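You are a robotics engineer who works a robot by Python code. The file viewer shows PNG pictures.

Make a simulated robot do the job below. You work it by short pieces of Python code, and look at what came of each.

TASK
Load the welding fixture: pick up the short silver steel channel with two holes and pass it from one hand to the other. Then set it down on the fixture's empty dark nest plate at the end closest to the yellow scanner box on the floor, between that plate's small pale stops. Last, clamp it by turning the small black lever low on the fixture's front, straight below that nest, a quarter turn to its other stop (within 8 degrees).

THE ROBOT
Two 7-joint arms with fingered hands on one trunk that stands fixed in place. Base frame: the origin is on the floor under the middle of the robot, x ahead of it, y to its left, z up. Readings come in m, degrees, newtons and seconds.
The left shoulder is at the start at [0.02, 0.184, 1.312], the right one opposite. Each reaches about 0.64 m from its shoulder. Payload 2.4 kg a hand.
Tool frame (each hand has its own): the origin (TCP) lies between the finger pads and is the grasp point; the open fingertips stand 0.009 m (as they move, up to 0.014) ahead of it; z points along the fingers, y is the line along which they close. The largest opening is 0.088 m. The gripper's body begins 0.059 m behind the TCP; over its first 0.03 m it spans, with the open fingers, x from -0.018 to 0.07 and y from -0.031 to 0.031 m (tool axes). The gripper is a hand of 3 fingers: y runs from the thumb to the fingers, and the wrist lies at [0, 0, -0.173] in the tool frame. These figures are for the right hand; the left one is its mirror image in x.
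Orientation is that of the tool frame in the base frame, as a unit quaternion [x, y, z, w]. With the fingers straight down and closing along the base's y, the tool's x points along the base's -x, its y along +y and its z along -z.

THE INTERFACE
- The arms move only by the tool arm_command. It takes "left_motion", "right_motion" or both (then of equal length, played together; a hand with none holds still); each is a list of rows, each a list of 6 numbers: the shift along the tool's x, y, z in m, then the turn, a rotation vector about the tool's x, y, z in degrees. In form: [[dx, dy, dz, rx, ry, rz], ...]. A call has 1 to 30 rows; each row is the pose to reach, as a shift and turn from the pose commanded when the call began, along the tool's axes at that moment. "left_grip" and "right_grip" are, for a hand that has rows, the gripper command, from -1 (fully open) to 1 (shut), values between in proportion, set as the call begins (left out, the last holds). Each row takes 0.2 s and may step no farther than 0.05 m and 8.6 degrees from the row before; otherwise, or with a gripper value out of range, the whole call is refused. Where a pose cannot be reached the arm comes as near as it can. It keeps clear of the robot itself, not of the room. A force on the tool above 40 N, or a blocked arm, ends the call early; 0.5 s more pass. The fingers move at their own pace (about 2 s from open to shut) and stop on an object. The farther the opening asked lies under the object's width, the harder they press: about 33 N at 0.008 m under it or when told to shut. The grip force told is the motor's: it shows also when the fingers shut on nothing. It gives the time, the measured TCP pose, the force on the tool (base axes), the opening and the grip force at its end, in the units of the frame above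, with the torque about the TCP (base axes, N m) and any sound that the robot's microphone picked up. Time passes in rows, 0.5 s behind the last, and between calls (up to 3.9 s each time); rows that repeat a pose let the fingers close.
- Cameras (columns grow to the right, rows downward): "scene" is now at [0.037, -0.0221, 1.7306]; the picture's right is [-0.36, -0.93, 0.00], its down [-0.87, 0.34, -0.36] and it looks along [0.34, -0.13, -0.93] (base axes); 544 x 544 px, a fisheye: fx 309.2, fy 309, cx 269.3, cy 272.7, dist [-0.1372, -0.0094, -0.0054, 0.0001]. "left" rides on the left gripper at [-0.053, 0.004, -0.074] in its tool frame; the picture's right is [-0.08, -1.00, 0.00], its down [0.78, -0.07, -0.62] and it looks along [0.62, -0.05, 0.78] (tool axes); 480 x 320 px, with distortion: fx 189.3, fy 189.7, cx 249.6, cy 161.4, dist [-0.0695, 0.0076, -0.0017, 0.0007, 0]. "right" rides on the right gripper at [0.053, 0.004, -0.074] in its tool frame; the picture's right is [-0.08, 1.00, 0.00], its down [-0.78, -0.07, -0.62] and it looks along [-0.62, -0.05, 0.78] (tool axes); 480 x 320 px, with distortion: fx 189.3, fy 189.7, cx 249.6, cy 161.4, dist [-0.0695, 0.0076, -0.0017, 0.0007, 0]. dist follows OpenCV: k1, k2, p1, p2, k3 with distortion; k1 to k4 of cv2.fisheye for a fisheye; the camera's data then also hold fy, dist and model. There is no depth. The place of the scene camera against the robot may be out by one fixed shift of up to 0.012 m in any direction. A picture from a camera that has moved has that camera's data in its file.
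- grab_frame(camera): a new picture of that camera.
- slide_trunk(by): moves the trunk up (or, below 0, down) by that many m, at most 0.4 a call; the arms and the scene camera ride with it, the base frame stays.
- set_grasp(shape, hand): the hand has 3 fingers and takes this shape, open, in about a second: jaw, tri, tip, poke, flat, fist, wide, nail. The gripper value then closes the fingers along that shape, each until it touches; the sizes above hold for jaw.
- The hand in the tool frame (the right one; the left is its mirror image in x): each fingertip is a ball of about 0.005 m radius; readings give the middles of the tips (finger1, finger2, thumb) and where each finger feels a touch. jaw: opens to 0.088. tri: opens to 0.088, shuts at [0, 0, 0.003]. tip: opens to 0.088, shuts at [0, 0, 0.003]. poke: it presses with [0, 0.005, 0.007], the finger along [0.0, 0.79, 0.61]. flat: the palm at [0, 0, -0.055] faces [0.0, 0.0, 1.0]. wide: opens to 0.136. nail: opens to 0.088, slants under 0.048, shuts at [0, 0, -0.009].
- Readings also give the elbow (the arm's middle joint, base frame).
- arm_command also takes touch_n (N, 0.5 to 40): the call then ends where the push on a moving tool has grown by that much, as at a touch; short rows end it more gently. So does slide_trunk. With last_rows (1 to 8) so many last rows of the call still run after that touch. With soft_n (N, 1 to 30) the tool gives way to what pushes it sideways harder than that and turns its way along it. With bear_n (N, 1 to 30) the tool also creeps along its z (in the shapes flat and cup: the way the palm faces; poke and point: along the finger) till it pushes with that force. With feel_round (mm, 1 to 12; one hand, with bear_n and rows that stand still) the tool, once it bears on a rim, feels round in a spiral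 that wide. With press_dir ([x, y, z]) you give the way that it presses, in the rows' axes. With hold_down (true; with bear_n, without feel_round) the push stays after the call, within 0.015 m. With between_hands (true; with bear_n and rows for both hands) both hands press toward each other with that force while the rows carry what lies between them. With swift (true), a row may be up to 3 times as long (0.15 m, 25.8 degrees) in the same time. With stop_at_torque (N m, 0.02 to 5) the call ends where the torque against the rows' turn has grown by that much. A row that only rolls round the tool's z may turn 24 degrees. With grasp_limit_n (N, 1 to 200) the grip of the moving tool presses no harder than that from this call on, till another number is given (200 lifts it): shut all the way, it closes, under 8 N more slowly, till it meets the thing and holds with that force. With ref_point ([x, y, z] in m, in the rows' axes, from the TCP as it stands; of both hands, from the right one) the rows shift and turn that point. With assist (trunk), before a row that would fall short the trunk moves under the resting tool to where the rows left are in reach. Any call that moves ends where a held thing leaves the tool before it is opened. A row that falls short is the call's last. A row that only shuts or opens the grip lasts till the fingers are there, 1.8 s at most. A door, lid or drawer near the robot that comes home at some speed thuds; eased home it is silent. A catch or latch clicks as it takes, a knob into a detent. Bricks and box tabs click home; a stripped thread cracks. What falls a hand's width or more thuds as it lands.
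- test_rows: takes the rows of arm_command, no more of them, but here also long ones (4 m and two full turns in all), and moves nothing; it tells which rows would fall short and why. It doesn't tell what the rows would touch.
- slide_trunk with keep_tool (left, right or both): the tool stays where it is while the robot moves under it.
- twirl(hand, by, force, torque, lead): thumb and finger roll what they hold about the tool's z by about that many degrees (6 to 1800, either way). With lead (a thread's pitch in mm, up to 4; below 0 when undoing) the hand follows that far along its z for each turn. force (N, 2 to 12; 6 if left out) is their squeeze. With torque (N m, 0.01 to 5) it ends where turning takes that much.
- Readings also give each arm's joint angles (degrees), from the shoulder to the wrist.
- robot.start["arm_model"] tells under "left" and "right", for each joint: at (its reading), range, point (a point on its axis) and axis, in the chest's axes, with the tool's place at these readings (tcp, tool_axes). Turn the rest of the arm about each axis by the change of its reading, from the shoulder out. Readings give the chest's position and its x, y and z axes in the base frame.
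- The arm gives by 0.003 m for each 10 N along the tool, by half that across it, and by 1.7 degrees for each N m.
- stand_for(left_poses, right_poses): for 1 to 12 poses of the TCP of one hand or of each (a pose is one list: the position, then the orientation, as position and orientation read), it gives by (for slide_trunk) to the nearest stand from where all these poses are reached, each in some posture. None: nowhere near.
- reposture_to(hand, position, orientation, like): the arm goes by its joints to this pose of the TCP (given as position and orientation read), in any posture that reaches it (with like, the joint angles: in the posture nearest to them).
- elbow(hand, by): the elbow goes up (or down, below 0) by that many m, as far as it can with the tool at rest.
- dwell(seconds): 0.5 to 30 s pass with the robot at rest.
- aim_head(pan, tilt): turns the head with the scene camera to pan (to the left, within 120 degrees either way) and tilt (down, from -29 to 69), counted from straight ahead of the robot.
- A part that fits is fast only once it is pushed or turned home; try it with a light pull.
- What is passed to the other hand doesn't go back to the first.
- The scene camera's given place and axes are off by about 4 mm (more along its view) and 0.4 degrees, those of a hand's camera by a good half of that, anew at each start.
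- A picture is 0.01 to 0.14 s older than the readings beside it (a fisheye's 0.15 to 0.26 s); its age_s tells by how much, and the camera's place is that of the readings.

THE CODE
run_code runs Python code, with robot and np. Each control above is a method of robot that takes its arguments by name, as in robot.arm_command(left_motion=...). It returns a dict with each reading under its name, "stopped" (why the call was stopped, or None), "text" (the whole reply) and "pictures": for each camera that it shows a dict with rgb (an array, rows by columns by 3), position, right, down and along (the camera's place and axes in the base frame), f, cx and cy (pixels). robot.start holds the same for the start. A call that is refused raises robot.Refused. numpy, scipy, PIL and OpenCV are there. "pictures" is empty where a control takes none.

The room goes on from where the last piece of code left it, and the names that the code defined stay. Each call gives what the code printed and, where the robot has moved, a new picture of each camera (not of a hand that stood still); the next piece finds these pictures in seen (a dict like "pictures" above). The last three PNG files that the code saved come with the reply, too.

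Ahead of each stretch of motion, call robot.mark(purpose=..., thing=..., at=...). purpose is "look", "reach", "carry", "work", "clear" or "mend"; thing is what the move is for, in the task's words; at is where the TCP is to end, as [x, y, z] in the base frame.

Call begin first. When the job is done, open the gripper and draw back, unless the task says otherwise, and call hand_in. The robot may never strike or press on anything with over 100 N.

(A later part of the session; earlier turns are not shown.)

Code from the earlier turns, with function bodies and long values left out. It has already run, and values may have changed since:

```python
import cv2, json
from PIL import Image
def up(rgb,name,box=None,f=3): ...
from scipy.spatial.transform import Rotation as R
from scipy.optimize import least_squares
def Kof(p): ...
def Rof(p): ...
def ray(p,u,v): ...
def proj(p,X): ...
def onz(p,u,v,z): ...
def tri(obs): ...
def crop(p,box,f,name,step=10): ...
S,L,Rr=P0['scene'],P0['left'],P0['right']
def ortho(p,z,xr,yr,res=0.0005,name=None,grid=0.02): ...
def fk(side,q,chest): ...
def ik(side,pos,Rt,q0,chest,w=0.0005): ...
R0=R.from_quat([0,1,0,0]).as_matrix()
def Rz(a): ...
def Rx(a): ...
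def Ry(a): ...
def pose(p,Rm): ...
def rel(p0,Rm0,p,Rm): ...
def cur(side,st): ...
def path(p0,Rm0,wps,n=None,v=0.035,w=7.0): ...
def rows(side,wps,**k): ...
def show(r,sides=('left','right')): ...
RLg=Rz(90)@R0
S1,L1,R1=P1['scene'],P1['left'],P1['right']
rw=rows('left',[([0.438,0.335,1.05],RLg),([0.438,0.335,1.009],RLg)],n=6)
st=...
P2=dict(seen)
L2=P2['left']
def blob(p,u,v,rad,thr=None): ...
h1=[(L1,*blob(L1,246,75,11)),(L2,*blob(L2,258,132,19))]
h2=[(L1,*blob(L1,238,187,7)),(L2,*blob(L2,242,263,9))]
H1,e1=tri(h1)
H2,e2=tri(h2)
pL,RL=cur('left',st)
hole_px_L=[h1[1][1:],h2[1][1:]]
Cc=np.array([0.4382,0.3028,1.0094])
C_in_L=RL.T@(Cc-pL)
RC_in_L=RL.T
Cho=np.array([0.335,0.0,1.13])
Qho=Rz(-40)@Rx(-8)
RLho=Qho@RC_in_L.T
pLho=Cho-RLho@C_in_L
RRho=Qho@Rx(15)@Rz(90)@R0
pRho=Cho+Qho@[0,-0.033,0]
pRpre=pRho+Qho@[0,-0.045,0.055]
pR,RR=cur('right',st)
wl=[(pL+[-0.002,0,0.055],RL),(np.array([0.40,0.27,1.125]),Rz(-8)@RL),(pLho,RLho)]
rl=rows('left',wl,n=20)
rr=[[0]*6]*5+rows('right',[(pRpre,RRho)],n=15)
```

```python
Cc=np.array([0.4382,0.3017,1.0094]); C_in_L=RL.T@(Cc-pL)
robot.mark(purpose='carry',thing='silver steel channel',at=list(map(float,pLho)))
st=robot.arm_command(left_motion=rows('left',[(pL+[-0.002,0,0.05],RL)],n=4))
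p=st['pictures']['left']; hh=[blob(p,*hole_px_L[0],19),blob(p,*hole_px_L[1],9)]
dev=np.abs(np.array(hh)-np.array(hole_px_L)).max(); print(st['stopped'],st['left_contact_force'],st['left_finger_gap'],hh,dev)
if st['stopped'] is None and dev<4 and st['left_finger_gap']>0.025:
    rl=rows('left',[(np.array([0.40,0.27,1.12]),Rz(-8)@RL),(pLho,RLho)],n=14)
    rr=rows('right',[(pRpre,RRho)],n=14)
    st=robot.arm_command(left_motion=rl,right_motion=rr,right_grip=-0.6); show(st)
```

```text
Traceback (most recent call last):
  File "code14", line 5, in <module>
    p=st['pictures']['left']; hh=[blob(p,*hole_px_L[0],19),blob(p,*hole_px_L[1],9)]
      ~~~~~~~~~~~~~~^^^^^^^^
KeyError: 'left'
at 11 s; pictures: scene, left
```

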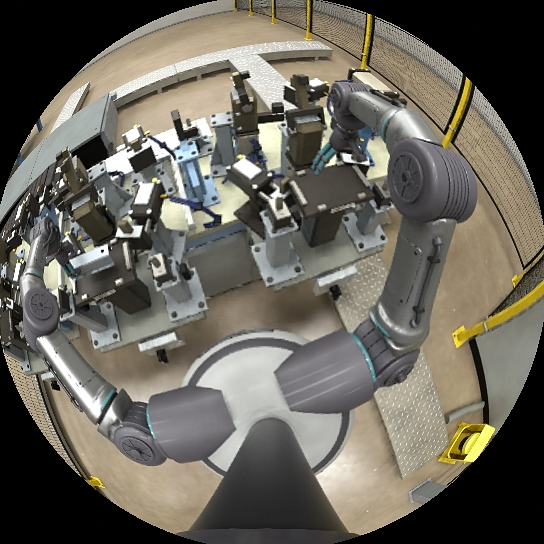

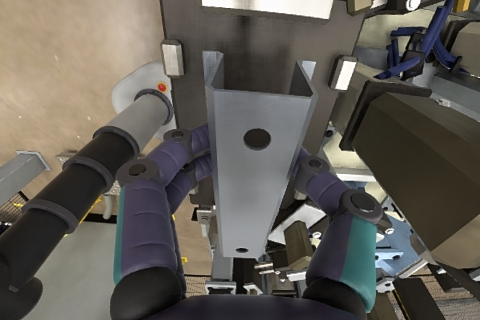

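```python
show(st,('left',))
def fit_tilt(p,side,stt,px,x0=None):
    # channel pose in left tool frame: rotation about grip axis (tool y) through tips + small shift
    pt,Rt=cur(side,stt)
    Hs=[RL.T@(H1-pL),RL.T@(H2-pL)]
    def f(x):
        Rr_=R.from_euler('y',x[0],degrees=True).as_matrix(); piv=np.array([0,0,0.003])
        X=[pt+Rt@(Rr_@(h-piv)+piv+[x[1],x[2],x[3]]) for h in Hs]
        return np.r_[(proj(p,np.array(X))-np.array(px)).ravel(),x[1:]*300]
    r=least_squares(f,np.zeros(4)); return r.x,r.fun
p=seen['left']; px=[blob(p,257,139,19),blob(p,241,250,8)]; print(px,fit_tilt(p,'left',st,px))
g=robot.grab_frame(camera='left'); p=g['pictures']['left']; px=[blob(p,257,139,19),blob(p,241,250,8)]; print(g['text'],px,fit_tilt(p,'left',st,px))
crop(p,(120,20,380,300),4,'a.png')
```

```text
stopped: None
clock: 10.6
left_position: [0.4332, 0.3366, 1.0601]
left_orientation: [0.707, -0.707, 0.0, 0.0]
left_contact_force: [0.3, 0.9, -2.3]
left_moment: [0.1, 0.03, 0.01]
left_finger_gap: 0.0296
left_grasp_force: 33.5
left_shape: jaw
left_fingertips: [[-0.0087, 0.0167, 0.0032], [0.0085, 0.0164, 0.0033], [0.0, -0.0217, 0.002]]
left_touch: [[-0.0079, 0.0158, 0.0027], [0.0081, 0.0149, 0.0033], [0.0002, -0.019, 0.0021]]
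left_joint angles: [116.2, 32.0, 24.5, 49.5, 142.0, 72.1, -4.6]
left_elbow: [0.2168, 0.3003, 1.2815]
left joints allow a turn about the tool's z of: [170.0, -180.0]
trunk travel left (down, up): [-0.425, 0.405]
chest position: [0.0003, 0.0001, 1.2095]
chest axes: [[1.0, 0.0, -0.0004], [0.0, 1.0, 0.0], [0.0004, 0.0, 1.0]]
head pan, tilt: [-21.4, 68.8]
[(np.float64(256.7339902660818), np.float64(138.61415740770389)), (np.float64(241.20064745476043), np.float64(252.3359012134037))] (array([-6.1837,  0.0003,  0.0009, -0.0002]), array([ 0.029 , -0.0063,  0.0021, -0.0059,  0.0953,  0.2831, -0.0488]))
taken [(np.float64(256.7351562602001), np.float64(138.61816021620962)), (np.float64(241.2059602180811), np.float64(252.33623498197213))] (array([-6.1833,  0.0003,  0.0009, -0.0002]), array([ 0.0307, -0.0063, -0.0016, -0.006 ,  0.0961,  0.2827, -0.0482]))
at 11 s; pictures: a.png
```

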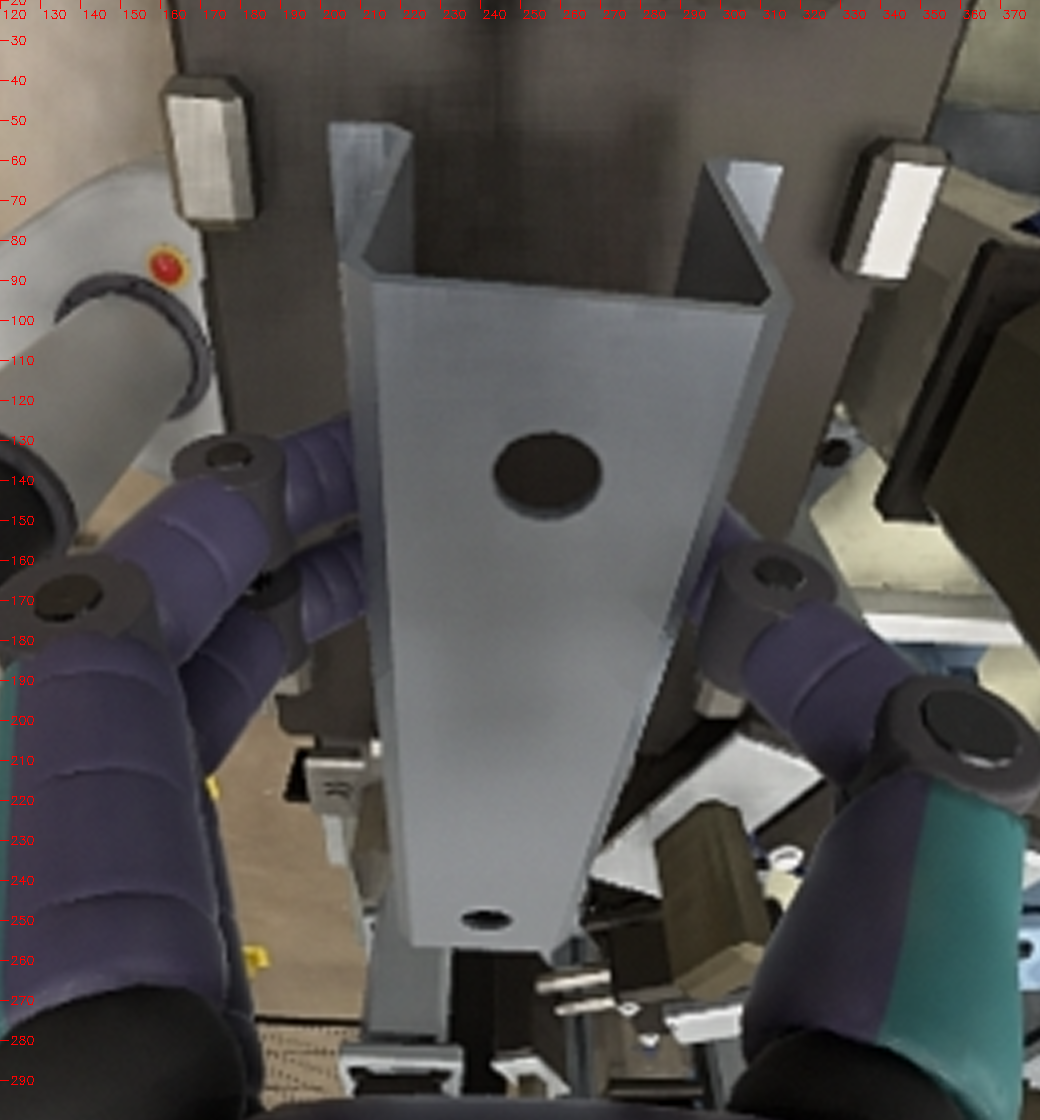

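```python
x,_=fit_tilt(p,'left',st,[(256.7,138.7),(241.4,249.7)]); print(x)
def chan_in_L(x):
    Rr_=R.from_euler('y',x[0],degrees=True).as_matrix(); piv=np.array([0,0,0.003])
    return Rr_@(C_in_L-piv)+piv+x[1:], Rr_@RC_in_L
cL,QL=chan_in_L(x)
Cho=np.array([0.335,0.0,1.13]); Qho=Rz(-40)@Rx(-4)
RLho=Qho@QL.T; pLho=Cho-RLho@cL
RRho=Qho@Rx(15)@Rz(90)@R0; pRho=Cho+Qho@[0,-0.022,0]
pRpre=pRho+Qho@[0,-0.04,0.055]
rl=rows('left',[(np.array([0.40,0.28,1.125]),Rz(-8)@RL),(pLho,RLho)],n=18)
rr=[[0]*6]*3+rows('right',[(pRpre,RRho)],n=15)
pR,RR=cur('right',st)
t=robot.test_rows(left_motion=rl+[rl[-1]],right_motion=rr+[rel(pR,RR,pRho,RRho)]); print(t['text'],pLho,pRho)
if 'every row' in t['text']:
    robot.mark(purpose='carry',thing='silver steel channel',at=list(map(float,pLho)))
    st=robot.arm_command(left_motion=rl,right_motion=rr,right_grip=-0.6); show(st)
```

```text
[-7.2308  0.      0.0009  0.0002]
every row is in reach
left fingertips at the last pose, as now bent (base frame): [[0.349, 0.041, 1.122], [0.339, 0.028, 1.125], [0.374, 0.01, 1.124]]
right fingertips at the last pose, as now bent (base frame): [[0.278, 0.009, 1.128], [0.289, 0.021, 1.131], [0.359, -0.049, 1.13]] [0.3558 0.0261 1.1279] [ 0.3209 -0.0168  1.1315]
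stopped: None
clock: 14.7
left_position: [0.3579, 0.0244, 1.1259]
left_orientation: [-0.421, 0.902, -0.042, -0.087]
left_contact_force: [-0.6, 0.1, -2.5]
left_moment: [0.06, -0.05, 0.04]
left_finger_gap: 0.0295
left_grasp_force: 33.0
left_shape: jaw
left_fingertips: [[-0.0087, 0.0167, 0.0032], [0.0085, 0.0164, 0.0033], [0.0, -0.0217, 0.002]]
left_touch: [[-0.009, 0.0147, 0.0042], [0.0083, 0.0144, 0.0028], [-0.0004, -0.0197, 0.0023]]
left_joint angles: [126.4, 9.0, 52.2, 77.3, 145.3, 72.2, 6.0]
left_elbow: [0.2226, 0.2038, 1.3416]
right_position: [0.2981, -0.0445, 1.1888]
right_orientation: [-0.42, 0.902, 0.044, 0.087]
right_contact_force: [0.9, 0.7, 0.1]
right_moment: [0.0, -0.04, 0.01]
right_finger_gap: 0.069
right_grasp_force: 0.1
right_shape: jaw
right_fingertips: [[0.0074, 0.0396, 0.0029], [-0.0086, 0.0405, 0.0034], [0.0005, -0.0412, 0.0027]]
right_joint angles: [166.4, 1.6, 29.0, 106.9, -4.2, -51.8, -110.4]
right_elbow: [0.0984, -0.1785, 1.4397]
left joints allow a turn about the tool's z of: [190.0, -170.0]
right joints allow a turn about the tool's z of: [290.0, -110.0]
trunk travel left (down, up): [-0.425, 0.405]
chest position: [-0.0003, 0.0001, 1.211]
chest axes: [[1.0, 0.0, -0.0003], [0.0, 1.0, 0.0], [0.0003, 0.0, 1.0]]
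head pan, tilt: [-21.4, 68.8]
at 15 s; pictures: scene, right, left
```

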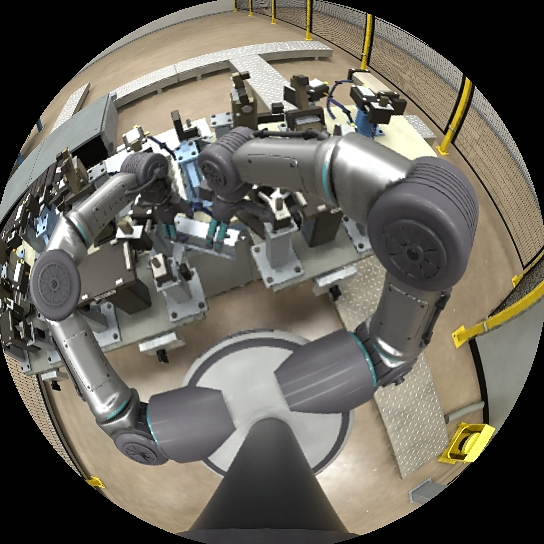

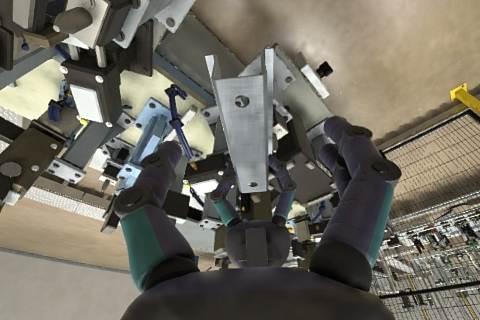

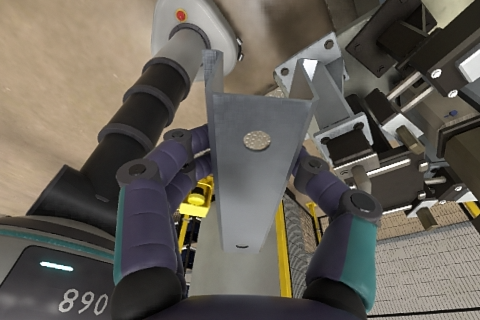

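```python
P3=dict(seen); L3,R3=P3['left'],P3['right']
def model_pts():
    pts=[]
    for sy in (1,-1):
        pts+=[[-0.0006,sy*0.0535,0.0156]]
    for sy in (1,-1):
        for sx in (1,-1):
            pts+=[[-0.0006+sx*0.0252,sy*0.070,-0.0205],[-0.0006+sx*0.0145,sy*0.070,0.0156]]
    return np.array(pts)
MP=model_pts()
def overlay(p,C,Q,box,f,name):
    im=crop(p,box,f,None)
    for u,v in proj(p,C+MP@Q.T): cv2.circle(im,(int((u-box[0])*f),int((v-box[1])*f)),3,(255,0,0),1)
    Image.fromarray(im).save(name)
x,_=fit_tilt(L3,'left',st,[(256.7,140.3),(241.4,246.3)]); print(x)
cL,QL=chan_in_L(x); pl,Rl=cur('left',st); C=pl+Rl@cL; Q=Rl@QL; print(C,R.from_matrix(Q).as_euler('ZXY',degrees=True))
overlay(L3,C,Q,(170,30,350,270),5,'a.png'); overlay(R3,C,Q,(170,30,330,220),6,'b.png')
```

```text
[-8.3654 -0.0001  0.0004 -0.0001]
[ 0.3376 -0.002   1.1275] [-39.952   -2.6393  -0.0631]
at 15 s; pictures: a.png, b.png
```

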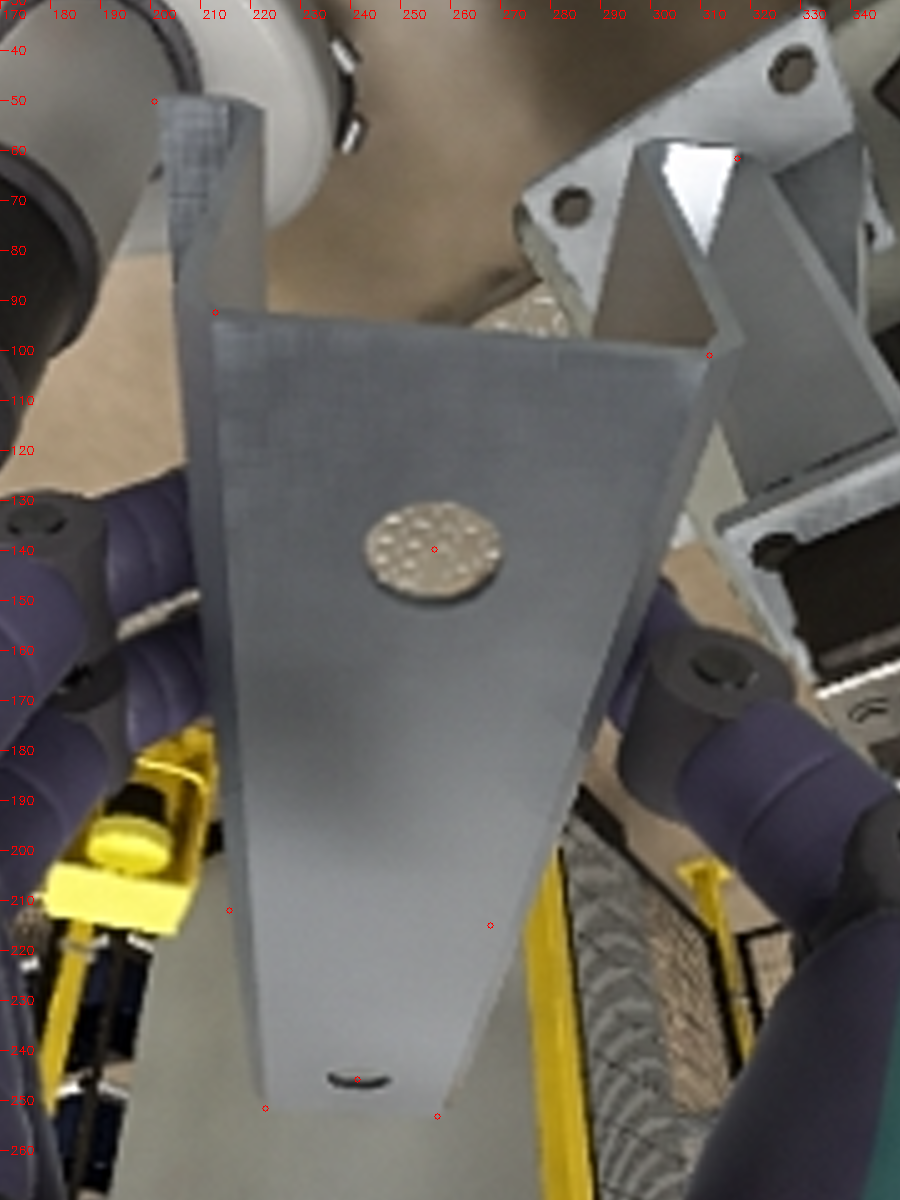

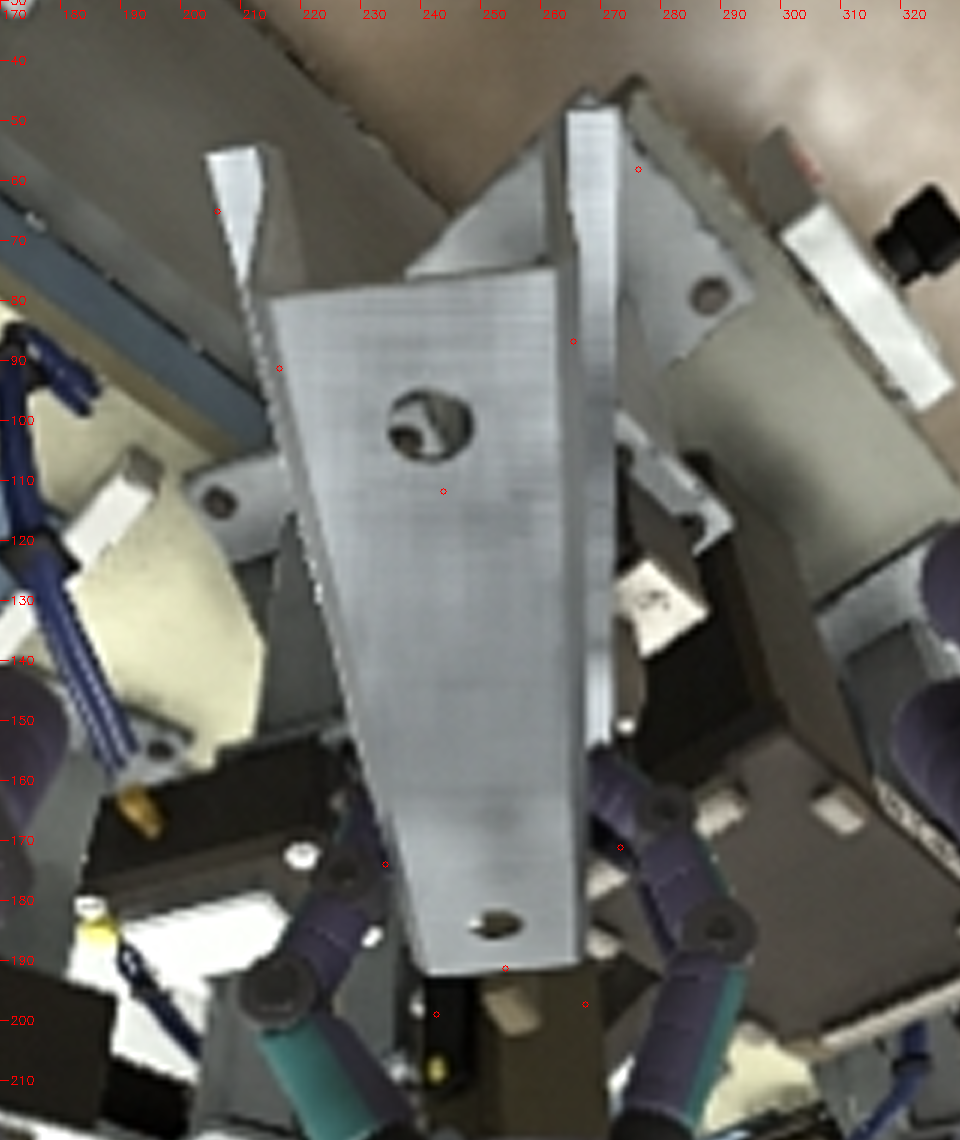

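```python
g=robot.grab_frame(camera='right'); R3b=g['pictures']['right']; print(R3['position'],R3b['position'],np.abs(R3b['rgb'].astype(int)-R3['rgb']).mean())
def pnp(obs,C0,Q0):
    def f(x):
        Qx=Q0@R.from_rotvec(x[3:]).as_matrix()
        return np.concatenate([proj(p,C0+x[:3]+Qx@np.array(m))[0]-np.array(uv) for p,m,uv in obs])
    r=least_squares(f,np.zeros(6)); return C0+r.x[:3],Q0@R.from_rotvec(r.x[3:]).as_matrix(),r.fun
# channel model, origin mid-length on the centre line, web top at z=+0.0156
zt=0.0156; zf=-0.0195
obsR=[(R3,[0,-0.0535,zt],(241.6,101)),(R3,[0,0.0535,zt],(252.6,184)),(R3,[0.0145,-0.07,zt],(215.5,79.7)),(R3,[-0.0145,-0.07,zt],(262.3,74.5)),
 (R3,[0.0145,0.07,zt],(241,192.6)),(R3,[-0.0145,0.07,zt],(266,190.5)),(R3,[0.025,-0.07,zf],(204.2,55.6)),(R3,[-0.025,-0.07,zf],(273.3,48.2)),(R3,[-0.025,0.07,zf],(271.8,153.8))]
CR,QR,e=pnp(obsR,C,Q); print(CR,R.from_matrix(QR).as_euler('ZXY',degrees=True),e, Q.T@(CR-C))
obsL=[(L3,[0,0.0535,zt],(256.7,140.3)),(L3,[0,-0.0535,zt],(241.4,246)),(L3,[-0.0145,0.07,zt],(212.6,92)),(L3,[0.0145,0.07,zt],(311.5,99.5)),(L3,[-0.025,0.07,zf],(202,49.5)),(L3,[0.025,0.07,zf],(317.5,59.3)),(L3,[-0.0145,-0.07,zt],(224,251.5)),(L3,[0.0145,-0.07,zt],(257.5,253))]
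CL,QL2,e=pnp(obsL,C,Q); print(CL,R.from_matrix(QL2).as_euler('ZXY',degrees=True),e, Q.T@(CL-C))
crop(R3b,(170,30,330,220),6,'b.png')
crop(R3b,(280,30,350,110),12,'a.png')
```

```text
[ 0.2512 -0.0928  1.2501] [ 0.2512 -0.0928  1.2501] 1.4316623263888888
[ 0.3346 -0.0064  1.1199] [-39.998   -4.6629  -1.837 ] [ 0.5497 -0.1544  0.3606 -2.233  -0.7628  0.7068  1.2925  0.385   0.7037
 -2.7991  0.1088 -3.0032 -1.3512 -0.1437 -0.263  -0.9444 -0.6331  8.6697] [ 0.0005 -0.0049 -0.0079]
[ 0.3376 -0.0013  1.1275] [-39.7042  -2.4712  -0.2395] [ 0.0639 -1.0625  0.4743 -0.511  -0.3613 -0.693   0.5805  0.3652 -1.4414
  0.4984  0.6662  1.7325 -0.3524 -0.2279  0.6049 -0.0732] [-0.0005  0.0005  0.    ]
at 15 s; pictures: b.png, a.png
```

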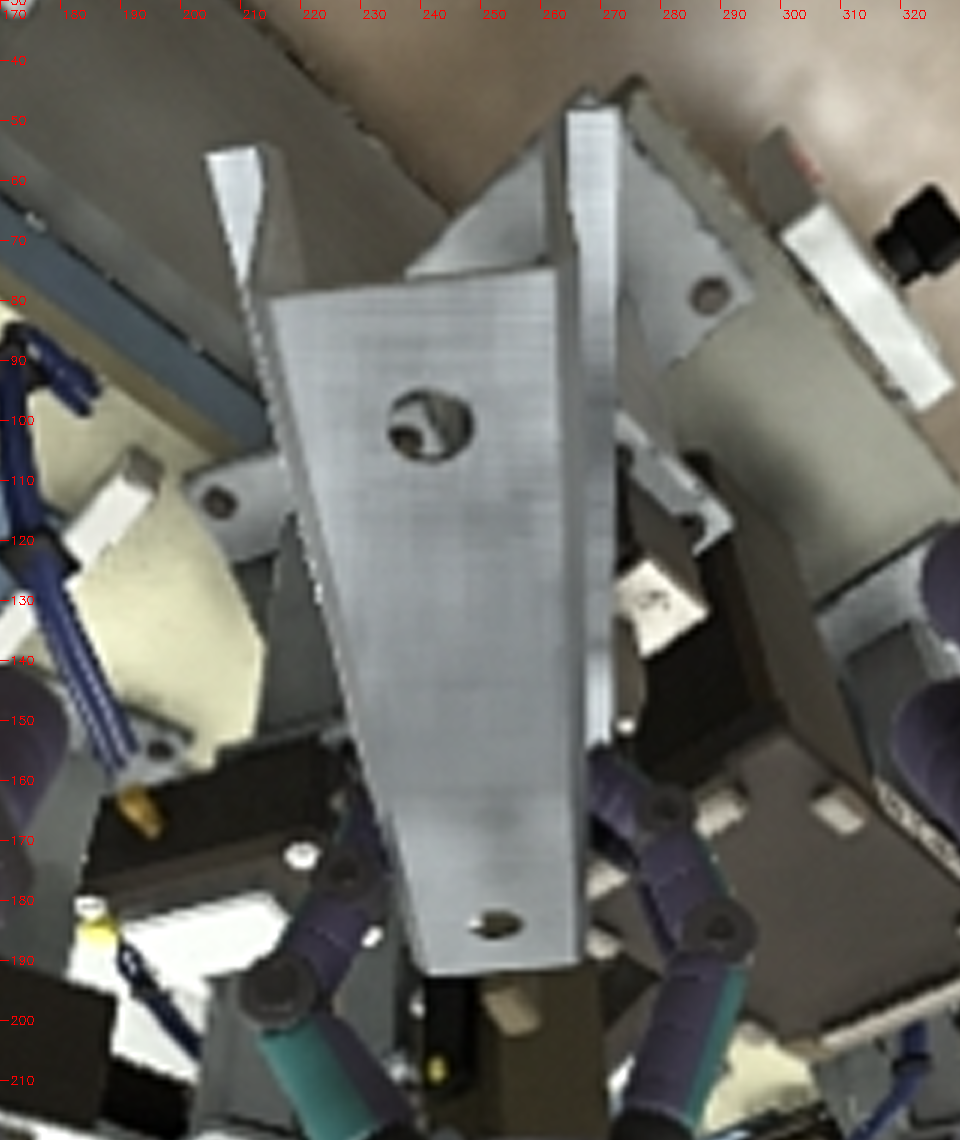

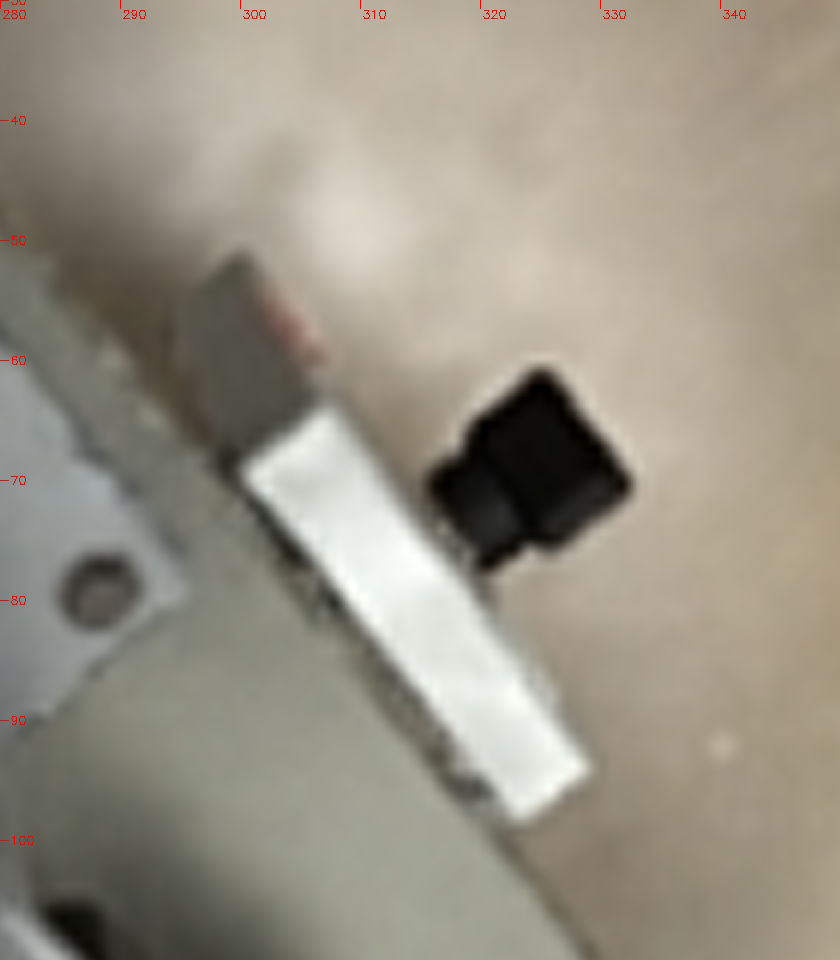

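```python
CR,QR,e=pnp(obsR[:-1],C,Q); print(CR,R.from_matrix(QR).as_euler('ZXY',degrees=True),e, Q.T@(CR-C))
pr,Rr_=cur('right',st); pl,Rl=cur('left',st)
def tipsov(p,pt,Rt,tips,name,box=(100,90,400,260),f=4):
    im=crop(p,box,f,None)
    for t in tips:
        X=pt+Rt@np.array(t); u,v=proj(p,X)[0]; rad=0.005/np.linalg.norm(X-p['position'])*p['f']
        cv2.circle(im,(int((u-box[0])*f),int((v-box[1])*f)),int(rad*f),(255,255,0),1)
    return im
a=tipsov(R3,pr,Rr_,st['right_fingertips'],None); b=tipsov(L1,*cur('left',{'left_position':[0.4427,0.3344,1.0846],'left_orientation':[0.707,-0.707,0.001,0]}),[[-0.0084,0.0393,0.003],[0.0081,0.0394,0.0032],[0.0001,-0.0401,0.0026]],None)
Image.fromarray(np.vstack([a,b])).save('a.png')
```

```text
[ 0.3352 -0.006   1.121 ] [-40.1365  -2.8634  -0.8448] [ 0.139  -0.4212 -0.016   0.1176 -0.9703 -0.2805  0.8083  0.0084  0.2293
 -0.3562 -0.1283 -0.1461 -0.199   0.4745  0.1707  0.5451] [ 0.0007 -0.0043 -0.0067]
at 15 s; pictures: a.png
```

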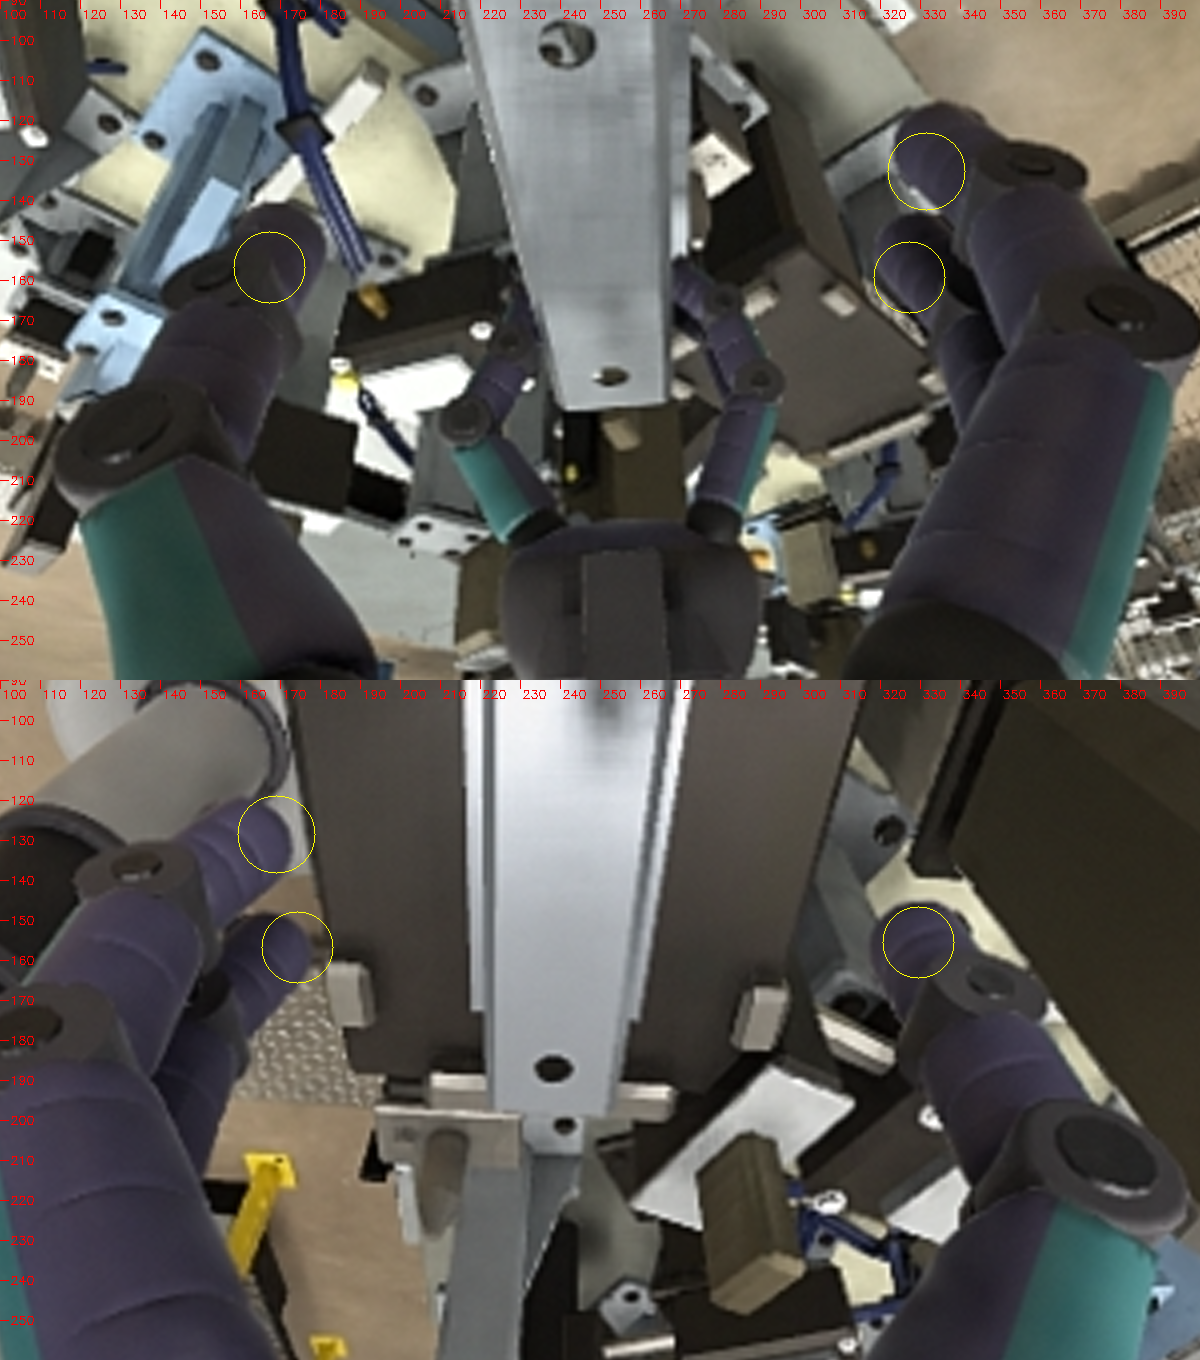

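```python
Cm=0.6*CL+0.4*CR; Qm=Q
RRg=Qm@Rx(15)@Rz(90)@R0; pRg=Cm+Qm@[0.0,-0.020,0.0]
rw=rows('right',[(pRg+Qm@[0,-0.012,0.028],RRg),(pRg,RRg)],n=6)
t=robot.test_rows(right_motion=rw); print(t['text'],pRg)
if 'every row' in t['text']:
    robot.mark(purpose='reach',thing='silver steel channel',at=list(map(float,pRg)))
    st=robot.arm_command(right_motion=rw); show(st,('right',)); print(st['left_contact_force'])
    if st['stopped'] is None and np.linalg.norm(st['right_contact_force'])<3:
        st=robot.arm_command(right_motion=[[0]*6],right_grip=1); show(st)
```

```text
every row is in reach
right fingertips at the last pose, as now bent (base frame): [[0.288, 0.001, 1.123], [0.298, 0.013, 1.126], [0.355, -0.045, 1.125]] [ 0.3238 -0.0185  1.1259]
stopped: None
clock: 16.3
right_position: [0.3238, -0.0194, 1.1268]
right_orientation: [-0.42, 0.901, 0.045, 0.097]
right_contact_force: [0.0, -0.1, 0.2]
right_moment: [-0.04, 0.02, 0.0]
right_finger_gap: 0.069
right_grasp_force: 0.1
right_shape: jaw
right_fingertips: [[0.0074, 0.0396, 0.0029], [-0.0086, 0.0405, 0.0034], [0.0005, -0.0412, 0.0027]]
right_joint angles: [154.4, -5.2, 28.9, 104.8, -5.3, -38.9, -108.6]
right_elbow: [0.1415, -0.1508, 1.413]
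right joints allow a turn about the tool's z of: [310.0, -110.0]
trunk travel left (down, up): [-0.425, 0.405]
chest position: [-0.0002, 0.0001, 1.211]
chest axes: [[1.0, 0.0, -0.0004], [0.0, 1.0, 0.0], [0.0004, 0.0, 1.0]]
head pan, tilt: [-21.4, 68.8]
[-0.4, -0.6, -2.4]
stopped: None
clock: 18.7
left_position: [0.3581, 0.0246, 1.1259]
left_orientation: [-0.421, 0.902, -0.042, -0.087]
left_contact_force: [-0.8, -0.6, -0.9]
left_mean force: [0.16, -0.19, -2.15]
left_moment: [0.0, -0.06, 0.03]
left_finger_gap: 0.0295
left_grasp_force: 33.0
left_shape: jaw
left_fingertips: [[-0.0087, 0.0167, 0.0032], [0.0085, 0.0164, 0.0033], [0.0, -0.0217, 0.002]]
left_touch: [[-0.0079, 0.0145, 0.0032], [0.008, 0.0146, 0.003], [-0.0001, -0.0203, 0.0022]]
left_joint angles: [126.5, 9.1, 52.1, 77.4, 145.3, 72.1, 6.0]
left_elbow: [0.2202, 0.2031, 1.3429]
right_position: [0.3236, -0.0193, 1.1268]
right_orientation: [-0.42, 0.901, 0.045, 0.097]
right_contact_force: [-0.4, -0.1, -0.3]
right_mean force: [-0.16, 0.12, 0.01]
right_moment: [0.01, 0.02, 0.02]
right_finger_gap: 0.0299
right_grasp_force: 33.1
right_shape: jaw
right_fingertips: [[0.0073, 0.0177, 0.0043], [-0.0083, 0.018, 0.0025], [-0.0004, -0.0216, 0.002]]
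right_touch: [[0.0081, 0.0156, 0.0033], [-0.0082, 0.0164, 0.0031], [0.0, -0.0184, 0.0019]]
right_joint angles: [154.4, -5.2, 28.9, 104.8, -5.2, -38.9, -108.6]
right_elbow: [0.1415, -0.1508, 1.413]
right joints allow a turn about the tool's z of: [310.0, -110.0]
trunk travel left (down, up): [-0.425, 0.405]
chest position: [-0.0003, 0.0001, 1.211]
chest axes: [[1.0, 0.0, -0.0004], [0.0, 1.0, 0.0], [0.0004, 0.0, 1.0]]
head pan, tilt: [-21.4, 68.8]
at 19 s; pictures: scene, right
```

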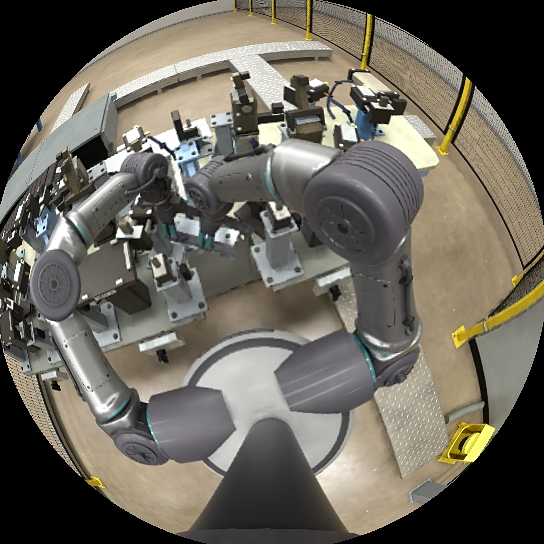

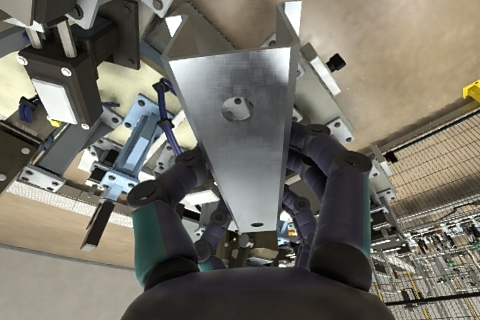

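```python
P4=dict(seen); R4=P4['right']
print('L lever top-front',tri([(L,253.5,74.3),(R3,332.3,70.3)]))
for u,v in [(325,60.3),(326,76),(315.5,70),(320.5,77.5)]:
    d=ray(R3,u,v); print(R3['position']+d*(0.3-0.0-R3['position'][1]+0.02)/d[1])
print('R lever top-front',tri([(L,413.5,92.5),(S,330.5,306.8)]),'bottom-front',tri([(L,402.5,86.5),(S,326.5,305)]))
crop(S,(305,270,355,320),16,'a.png',5); crop(P4['scene'],(305,260,360,315),16,'b.png',5)
crop(R4,(140,0,340,250),5,'c.png')
```

```text
L lever top-front (array([0.2323, 0.3039, 0.6306]), [array([ 0.4, -0.9]), array([ 1.1, -0.3])])
[0.2348 0.32   0.5166]
[0.261  0.32   0.6078]
[0.28   0.32   0.5293]
[0.2785 0.32   0.5937]
R lever top-front (array([ 0.2274, -0.3438,  0.6326]), [array([-1.3,  0.8]), array([ 0.2, -1.2])]) bottom-front (array([ 0.2403, -0.3414,  0.5739]), [array([ 1.8, -1. ]), array([-0.4,  1.8])])
at 19 s; pictures: a.png, b.png, c.png
```

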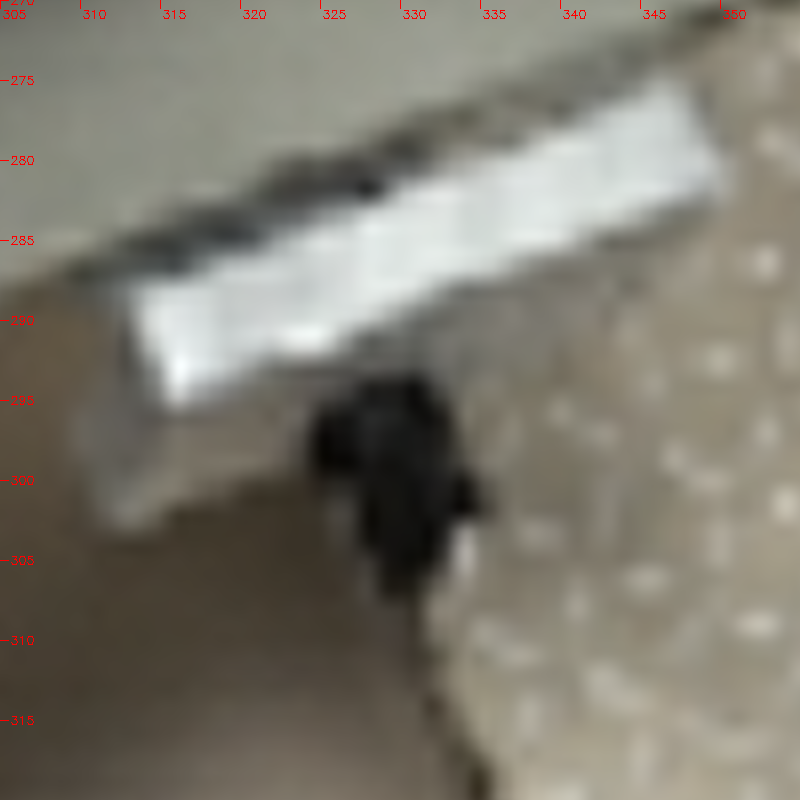

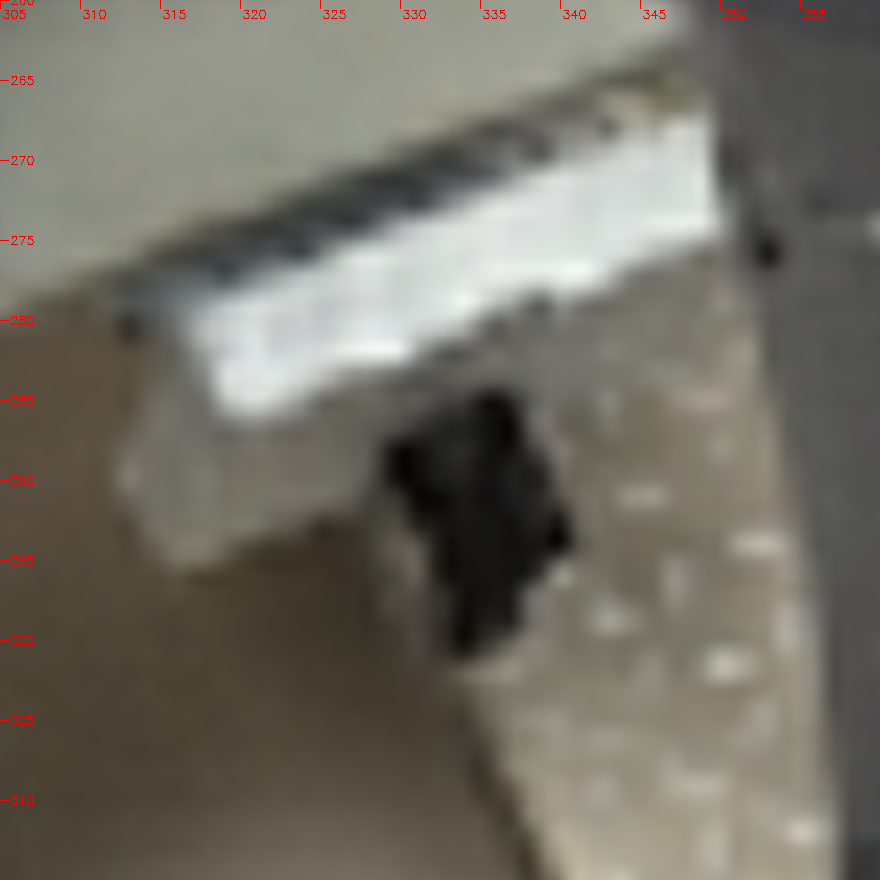

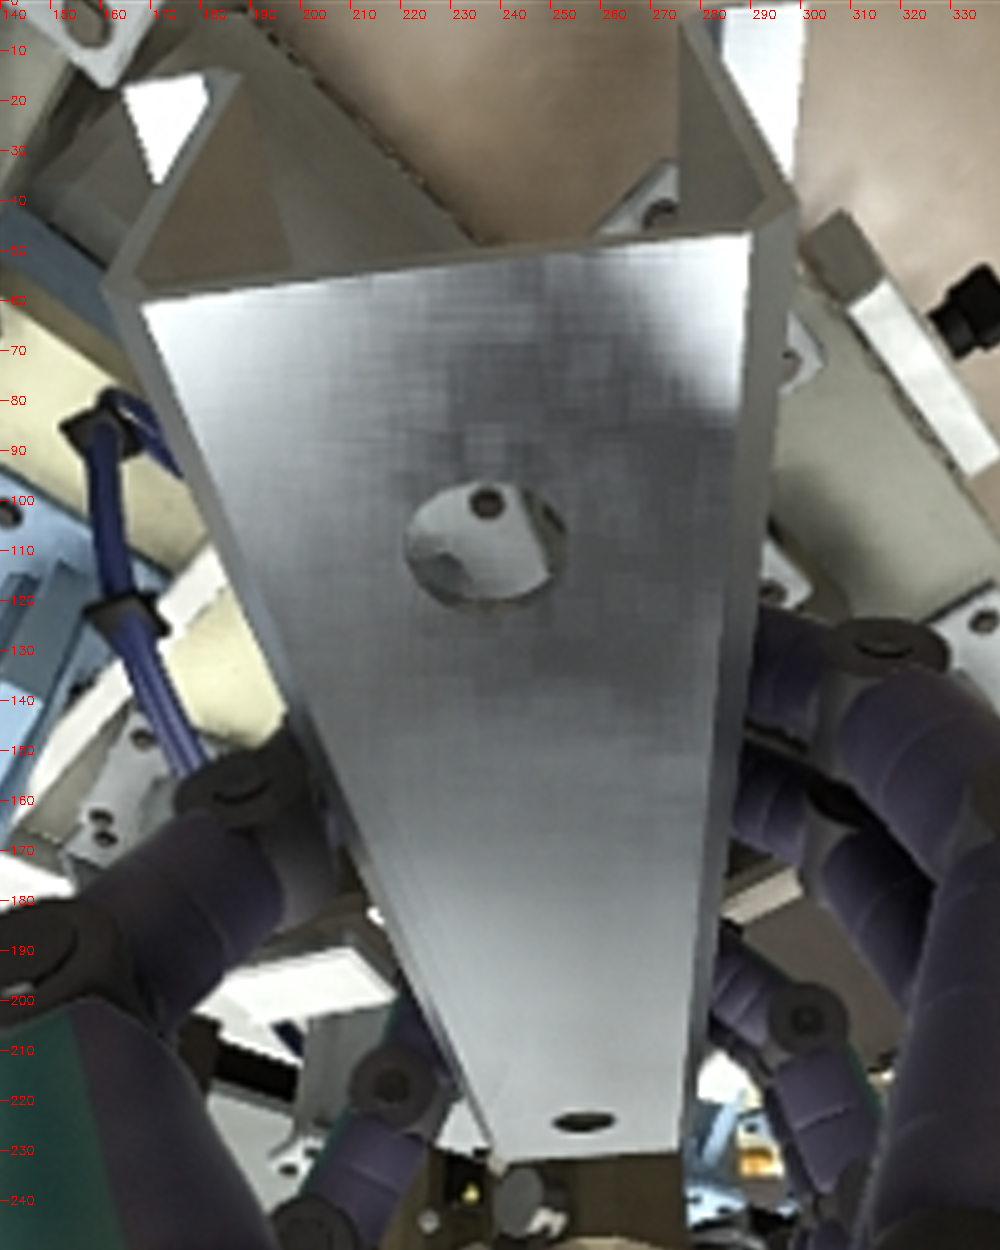

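```python
obs4=[(R4,[0,-0.0535,zt],(237.3,109.3)),(R4,[0,0.0535,zt],(256.5,224.2)),(R4,[0.0145,-0.07,zt],(168.5,60.7)),(R4,[-0.0145,-0.07,zt],(290,46.5)),
 (R4,[0.0145,0.07,zt],(240,232.7)),(R4,[-0.0145,0.07,zt],(275.5,230)),(R4,[0.025,-0.07,zf],(164.5,17.3))]
C4,Q4,e=pnp(obs4,Cm,Qm); print(C4,R.from_matrix(Q4).as_euler('ZXY',degrees=True),e)
pr,Rr_=cur('right',st); cR=Rr_.T@(C4-pr); QRr=Rr_.T@Q4; print(cR,Q4.T@(pr-C4))
pl,Rl=cur('left',st)
pLpark=np.array([0.26,0.26,1.175]); RLpark=Rz(65)@R0
wl=[(pl-0.045*Rl[:,2]+Qm@[0,0.012,0],Rl),(np.array([0.36,0.13,1.185]),Rz(5)@Rl),(pLpark,RLpark)]
rl=rows('left',wl,n=11)
t=robot.test_rows(left_motion=rl); print(t['text'])
if 'every row' in t['text']:
    robot.mark(purpose='clear',thing='silver steel channel',at=list(map(float,pLpark)))
    st=robot.arm_command(left_motion=[[0]*6],left_grip=-0.6); print(st['stopped'],st['left_finger_gap'],st['right_contact_force'],st['right_finger_gap'])
    if st['left_finger_gap']>0.055 and st['right_finger_gap']>0.025:
        st=robot.arm_command(left_motion=rl); show(st)
```

```text
[ 0.3361 -0.0043  1.1214] [-39.9998  -2.864   -0.3539] [-0.0389  0.212   0.0297  0.3434 -0.5617 -0.9163  0.577   0.1353  0.2283
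 -1.0014 -0.3918 -0.1518  0.0414  1.261 ]
[-0.0179  0.0001  0.0094] [ 0.0002 -0.0198  0.0044]
every row is in reach
left fingertips at the last pose, as now bent (base frame): [[0.247, 0.274, 1.172], [0.24, 0.259, 1.172], [0.279, 0.25, 1.173]]
None 0.0707 [0.3, 0.5, -0.4] 0.0294
stopped: None
clock: 23.2
left_position: [0.258, 0.2602, 1.1755]
left_orientation: [-0.538, 0.843, -0.002, -0.003]
left_contact_force: [-0.6, -0.3, 0.1]
left_moment: [-0.02, 0.02, 0.0]
left_finger_gap: 0.0709
left_grasp_force: 0.0
left_shape: jaw
left_fingertips: [[-0.009, 0.04, 0.0041], [0.0088, 0.0403, 0.0043], [-0.0007, -0.0412, 0.0029]]
left_joint angles: [158.4, 64.5, 43.1, 117.3, 120.1, 94.9, 17.7]
left_elbow: [0.0817, 0.3921, 1.315]
right_position: [0.3236, -0.0192, 1.1264]
right_orientation: [-0.42, 0.901, 0.044, 0.096]
right_contact_force: [-0.4, 0.5, -0.5]
right_moment: [-0.02, 0.07, -0.02]
right_finger_gap: 0.0295
right_grasp_force: 33.0
right_shape: jaw
right_fingertips: [[0.0073, 0.0177, 0.0043], [-0.0083, 0.018, 0.0025], [-0.0004, -0.0216, 0.002]]
right_touch: [[0.008, 0.0158, 0.0028], [-0.0078, 0.0159, 0.0027], [0.0003, -0.0189, 0.0025]]
right_joint angles: [154.3, -5.4, 28.9, 104.9, -5.3, -38.7, -108.6]
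right_elbow: [0.1453, -0.1477, 1.417]
left joints allow a turn about the tool's z of: [190.0, -160.0]
trunk travel left (down, up): [-0.425, 0.405]
chest position: [0.0005, 0.0, 1.2126]
chest axes: [[1.0, 0.0, -0.0004], [0.0, 1.0, -0.0001], [0.0004, 0.0001, 1.0]]
head pan, tilt: [-21.4, 68.8]
at 23 s; pictures: scene, left
```

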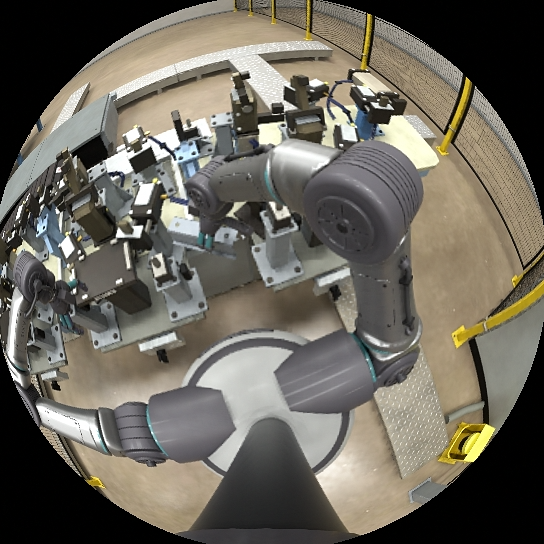

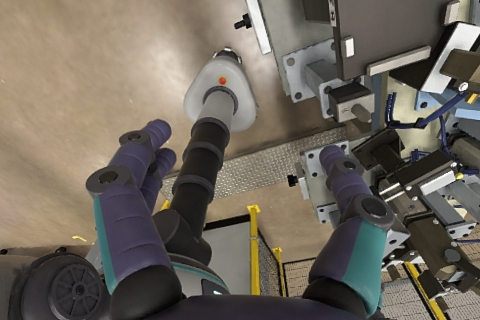

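```python
P5=dict(seen)
R5=robot.grab_frame(camera='right')['pictures']['right']
crop(R5,(140,0,340,250),5,'a.png')
crop(P5['left'],(220,0,340,230),6,'b.png')
```

```text
at 23 s; pictures: a.png, b.png
```

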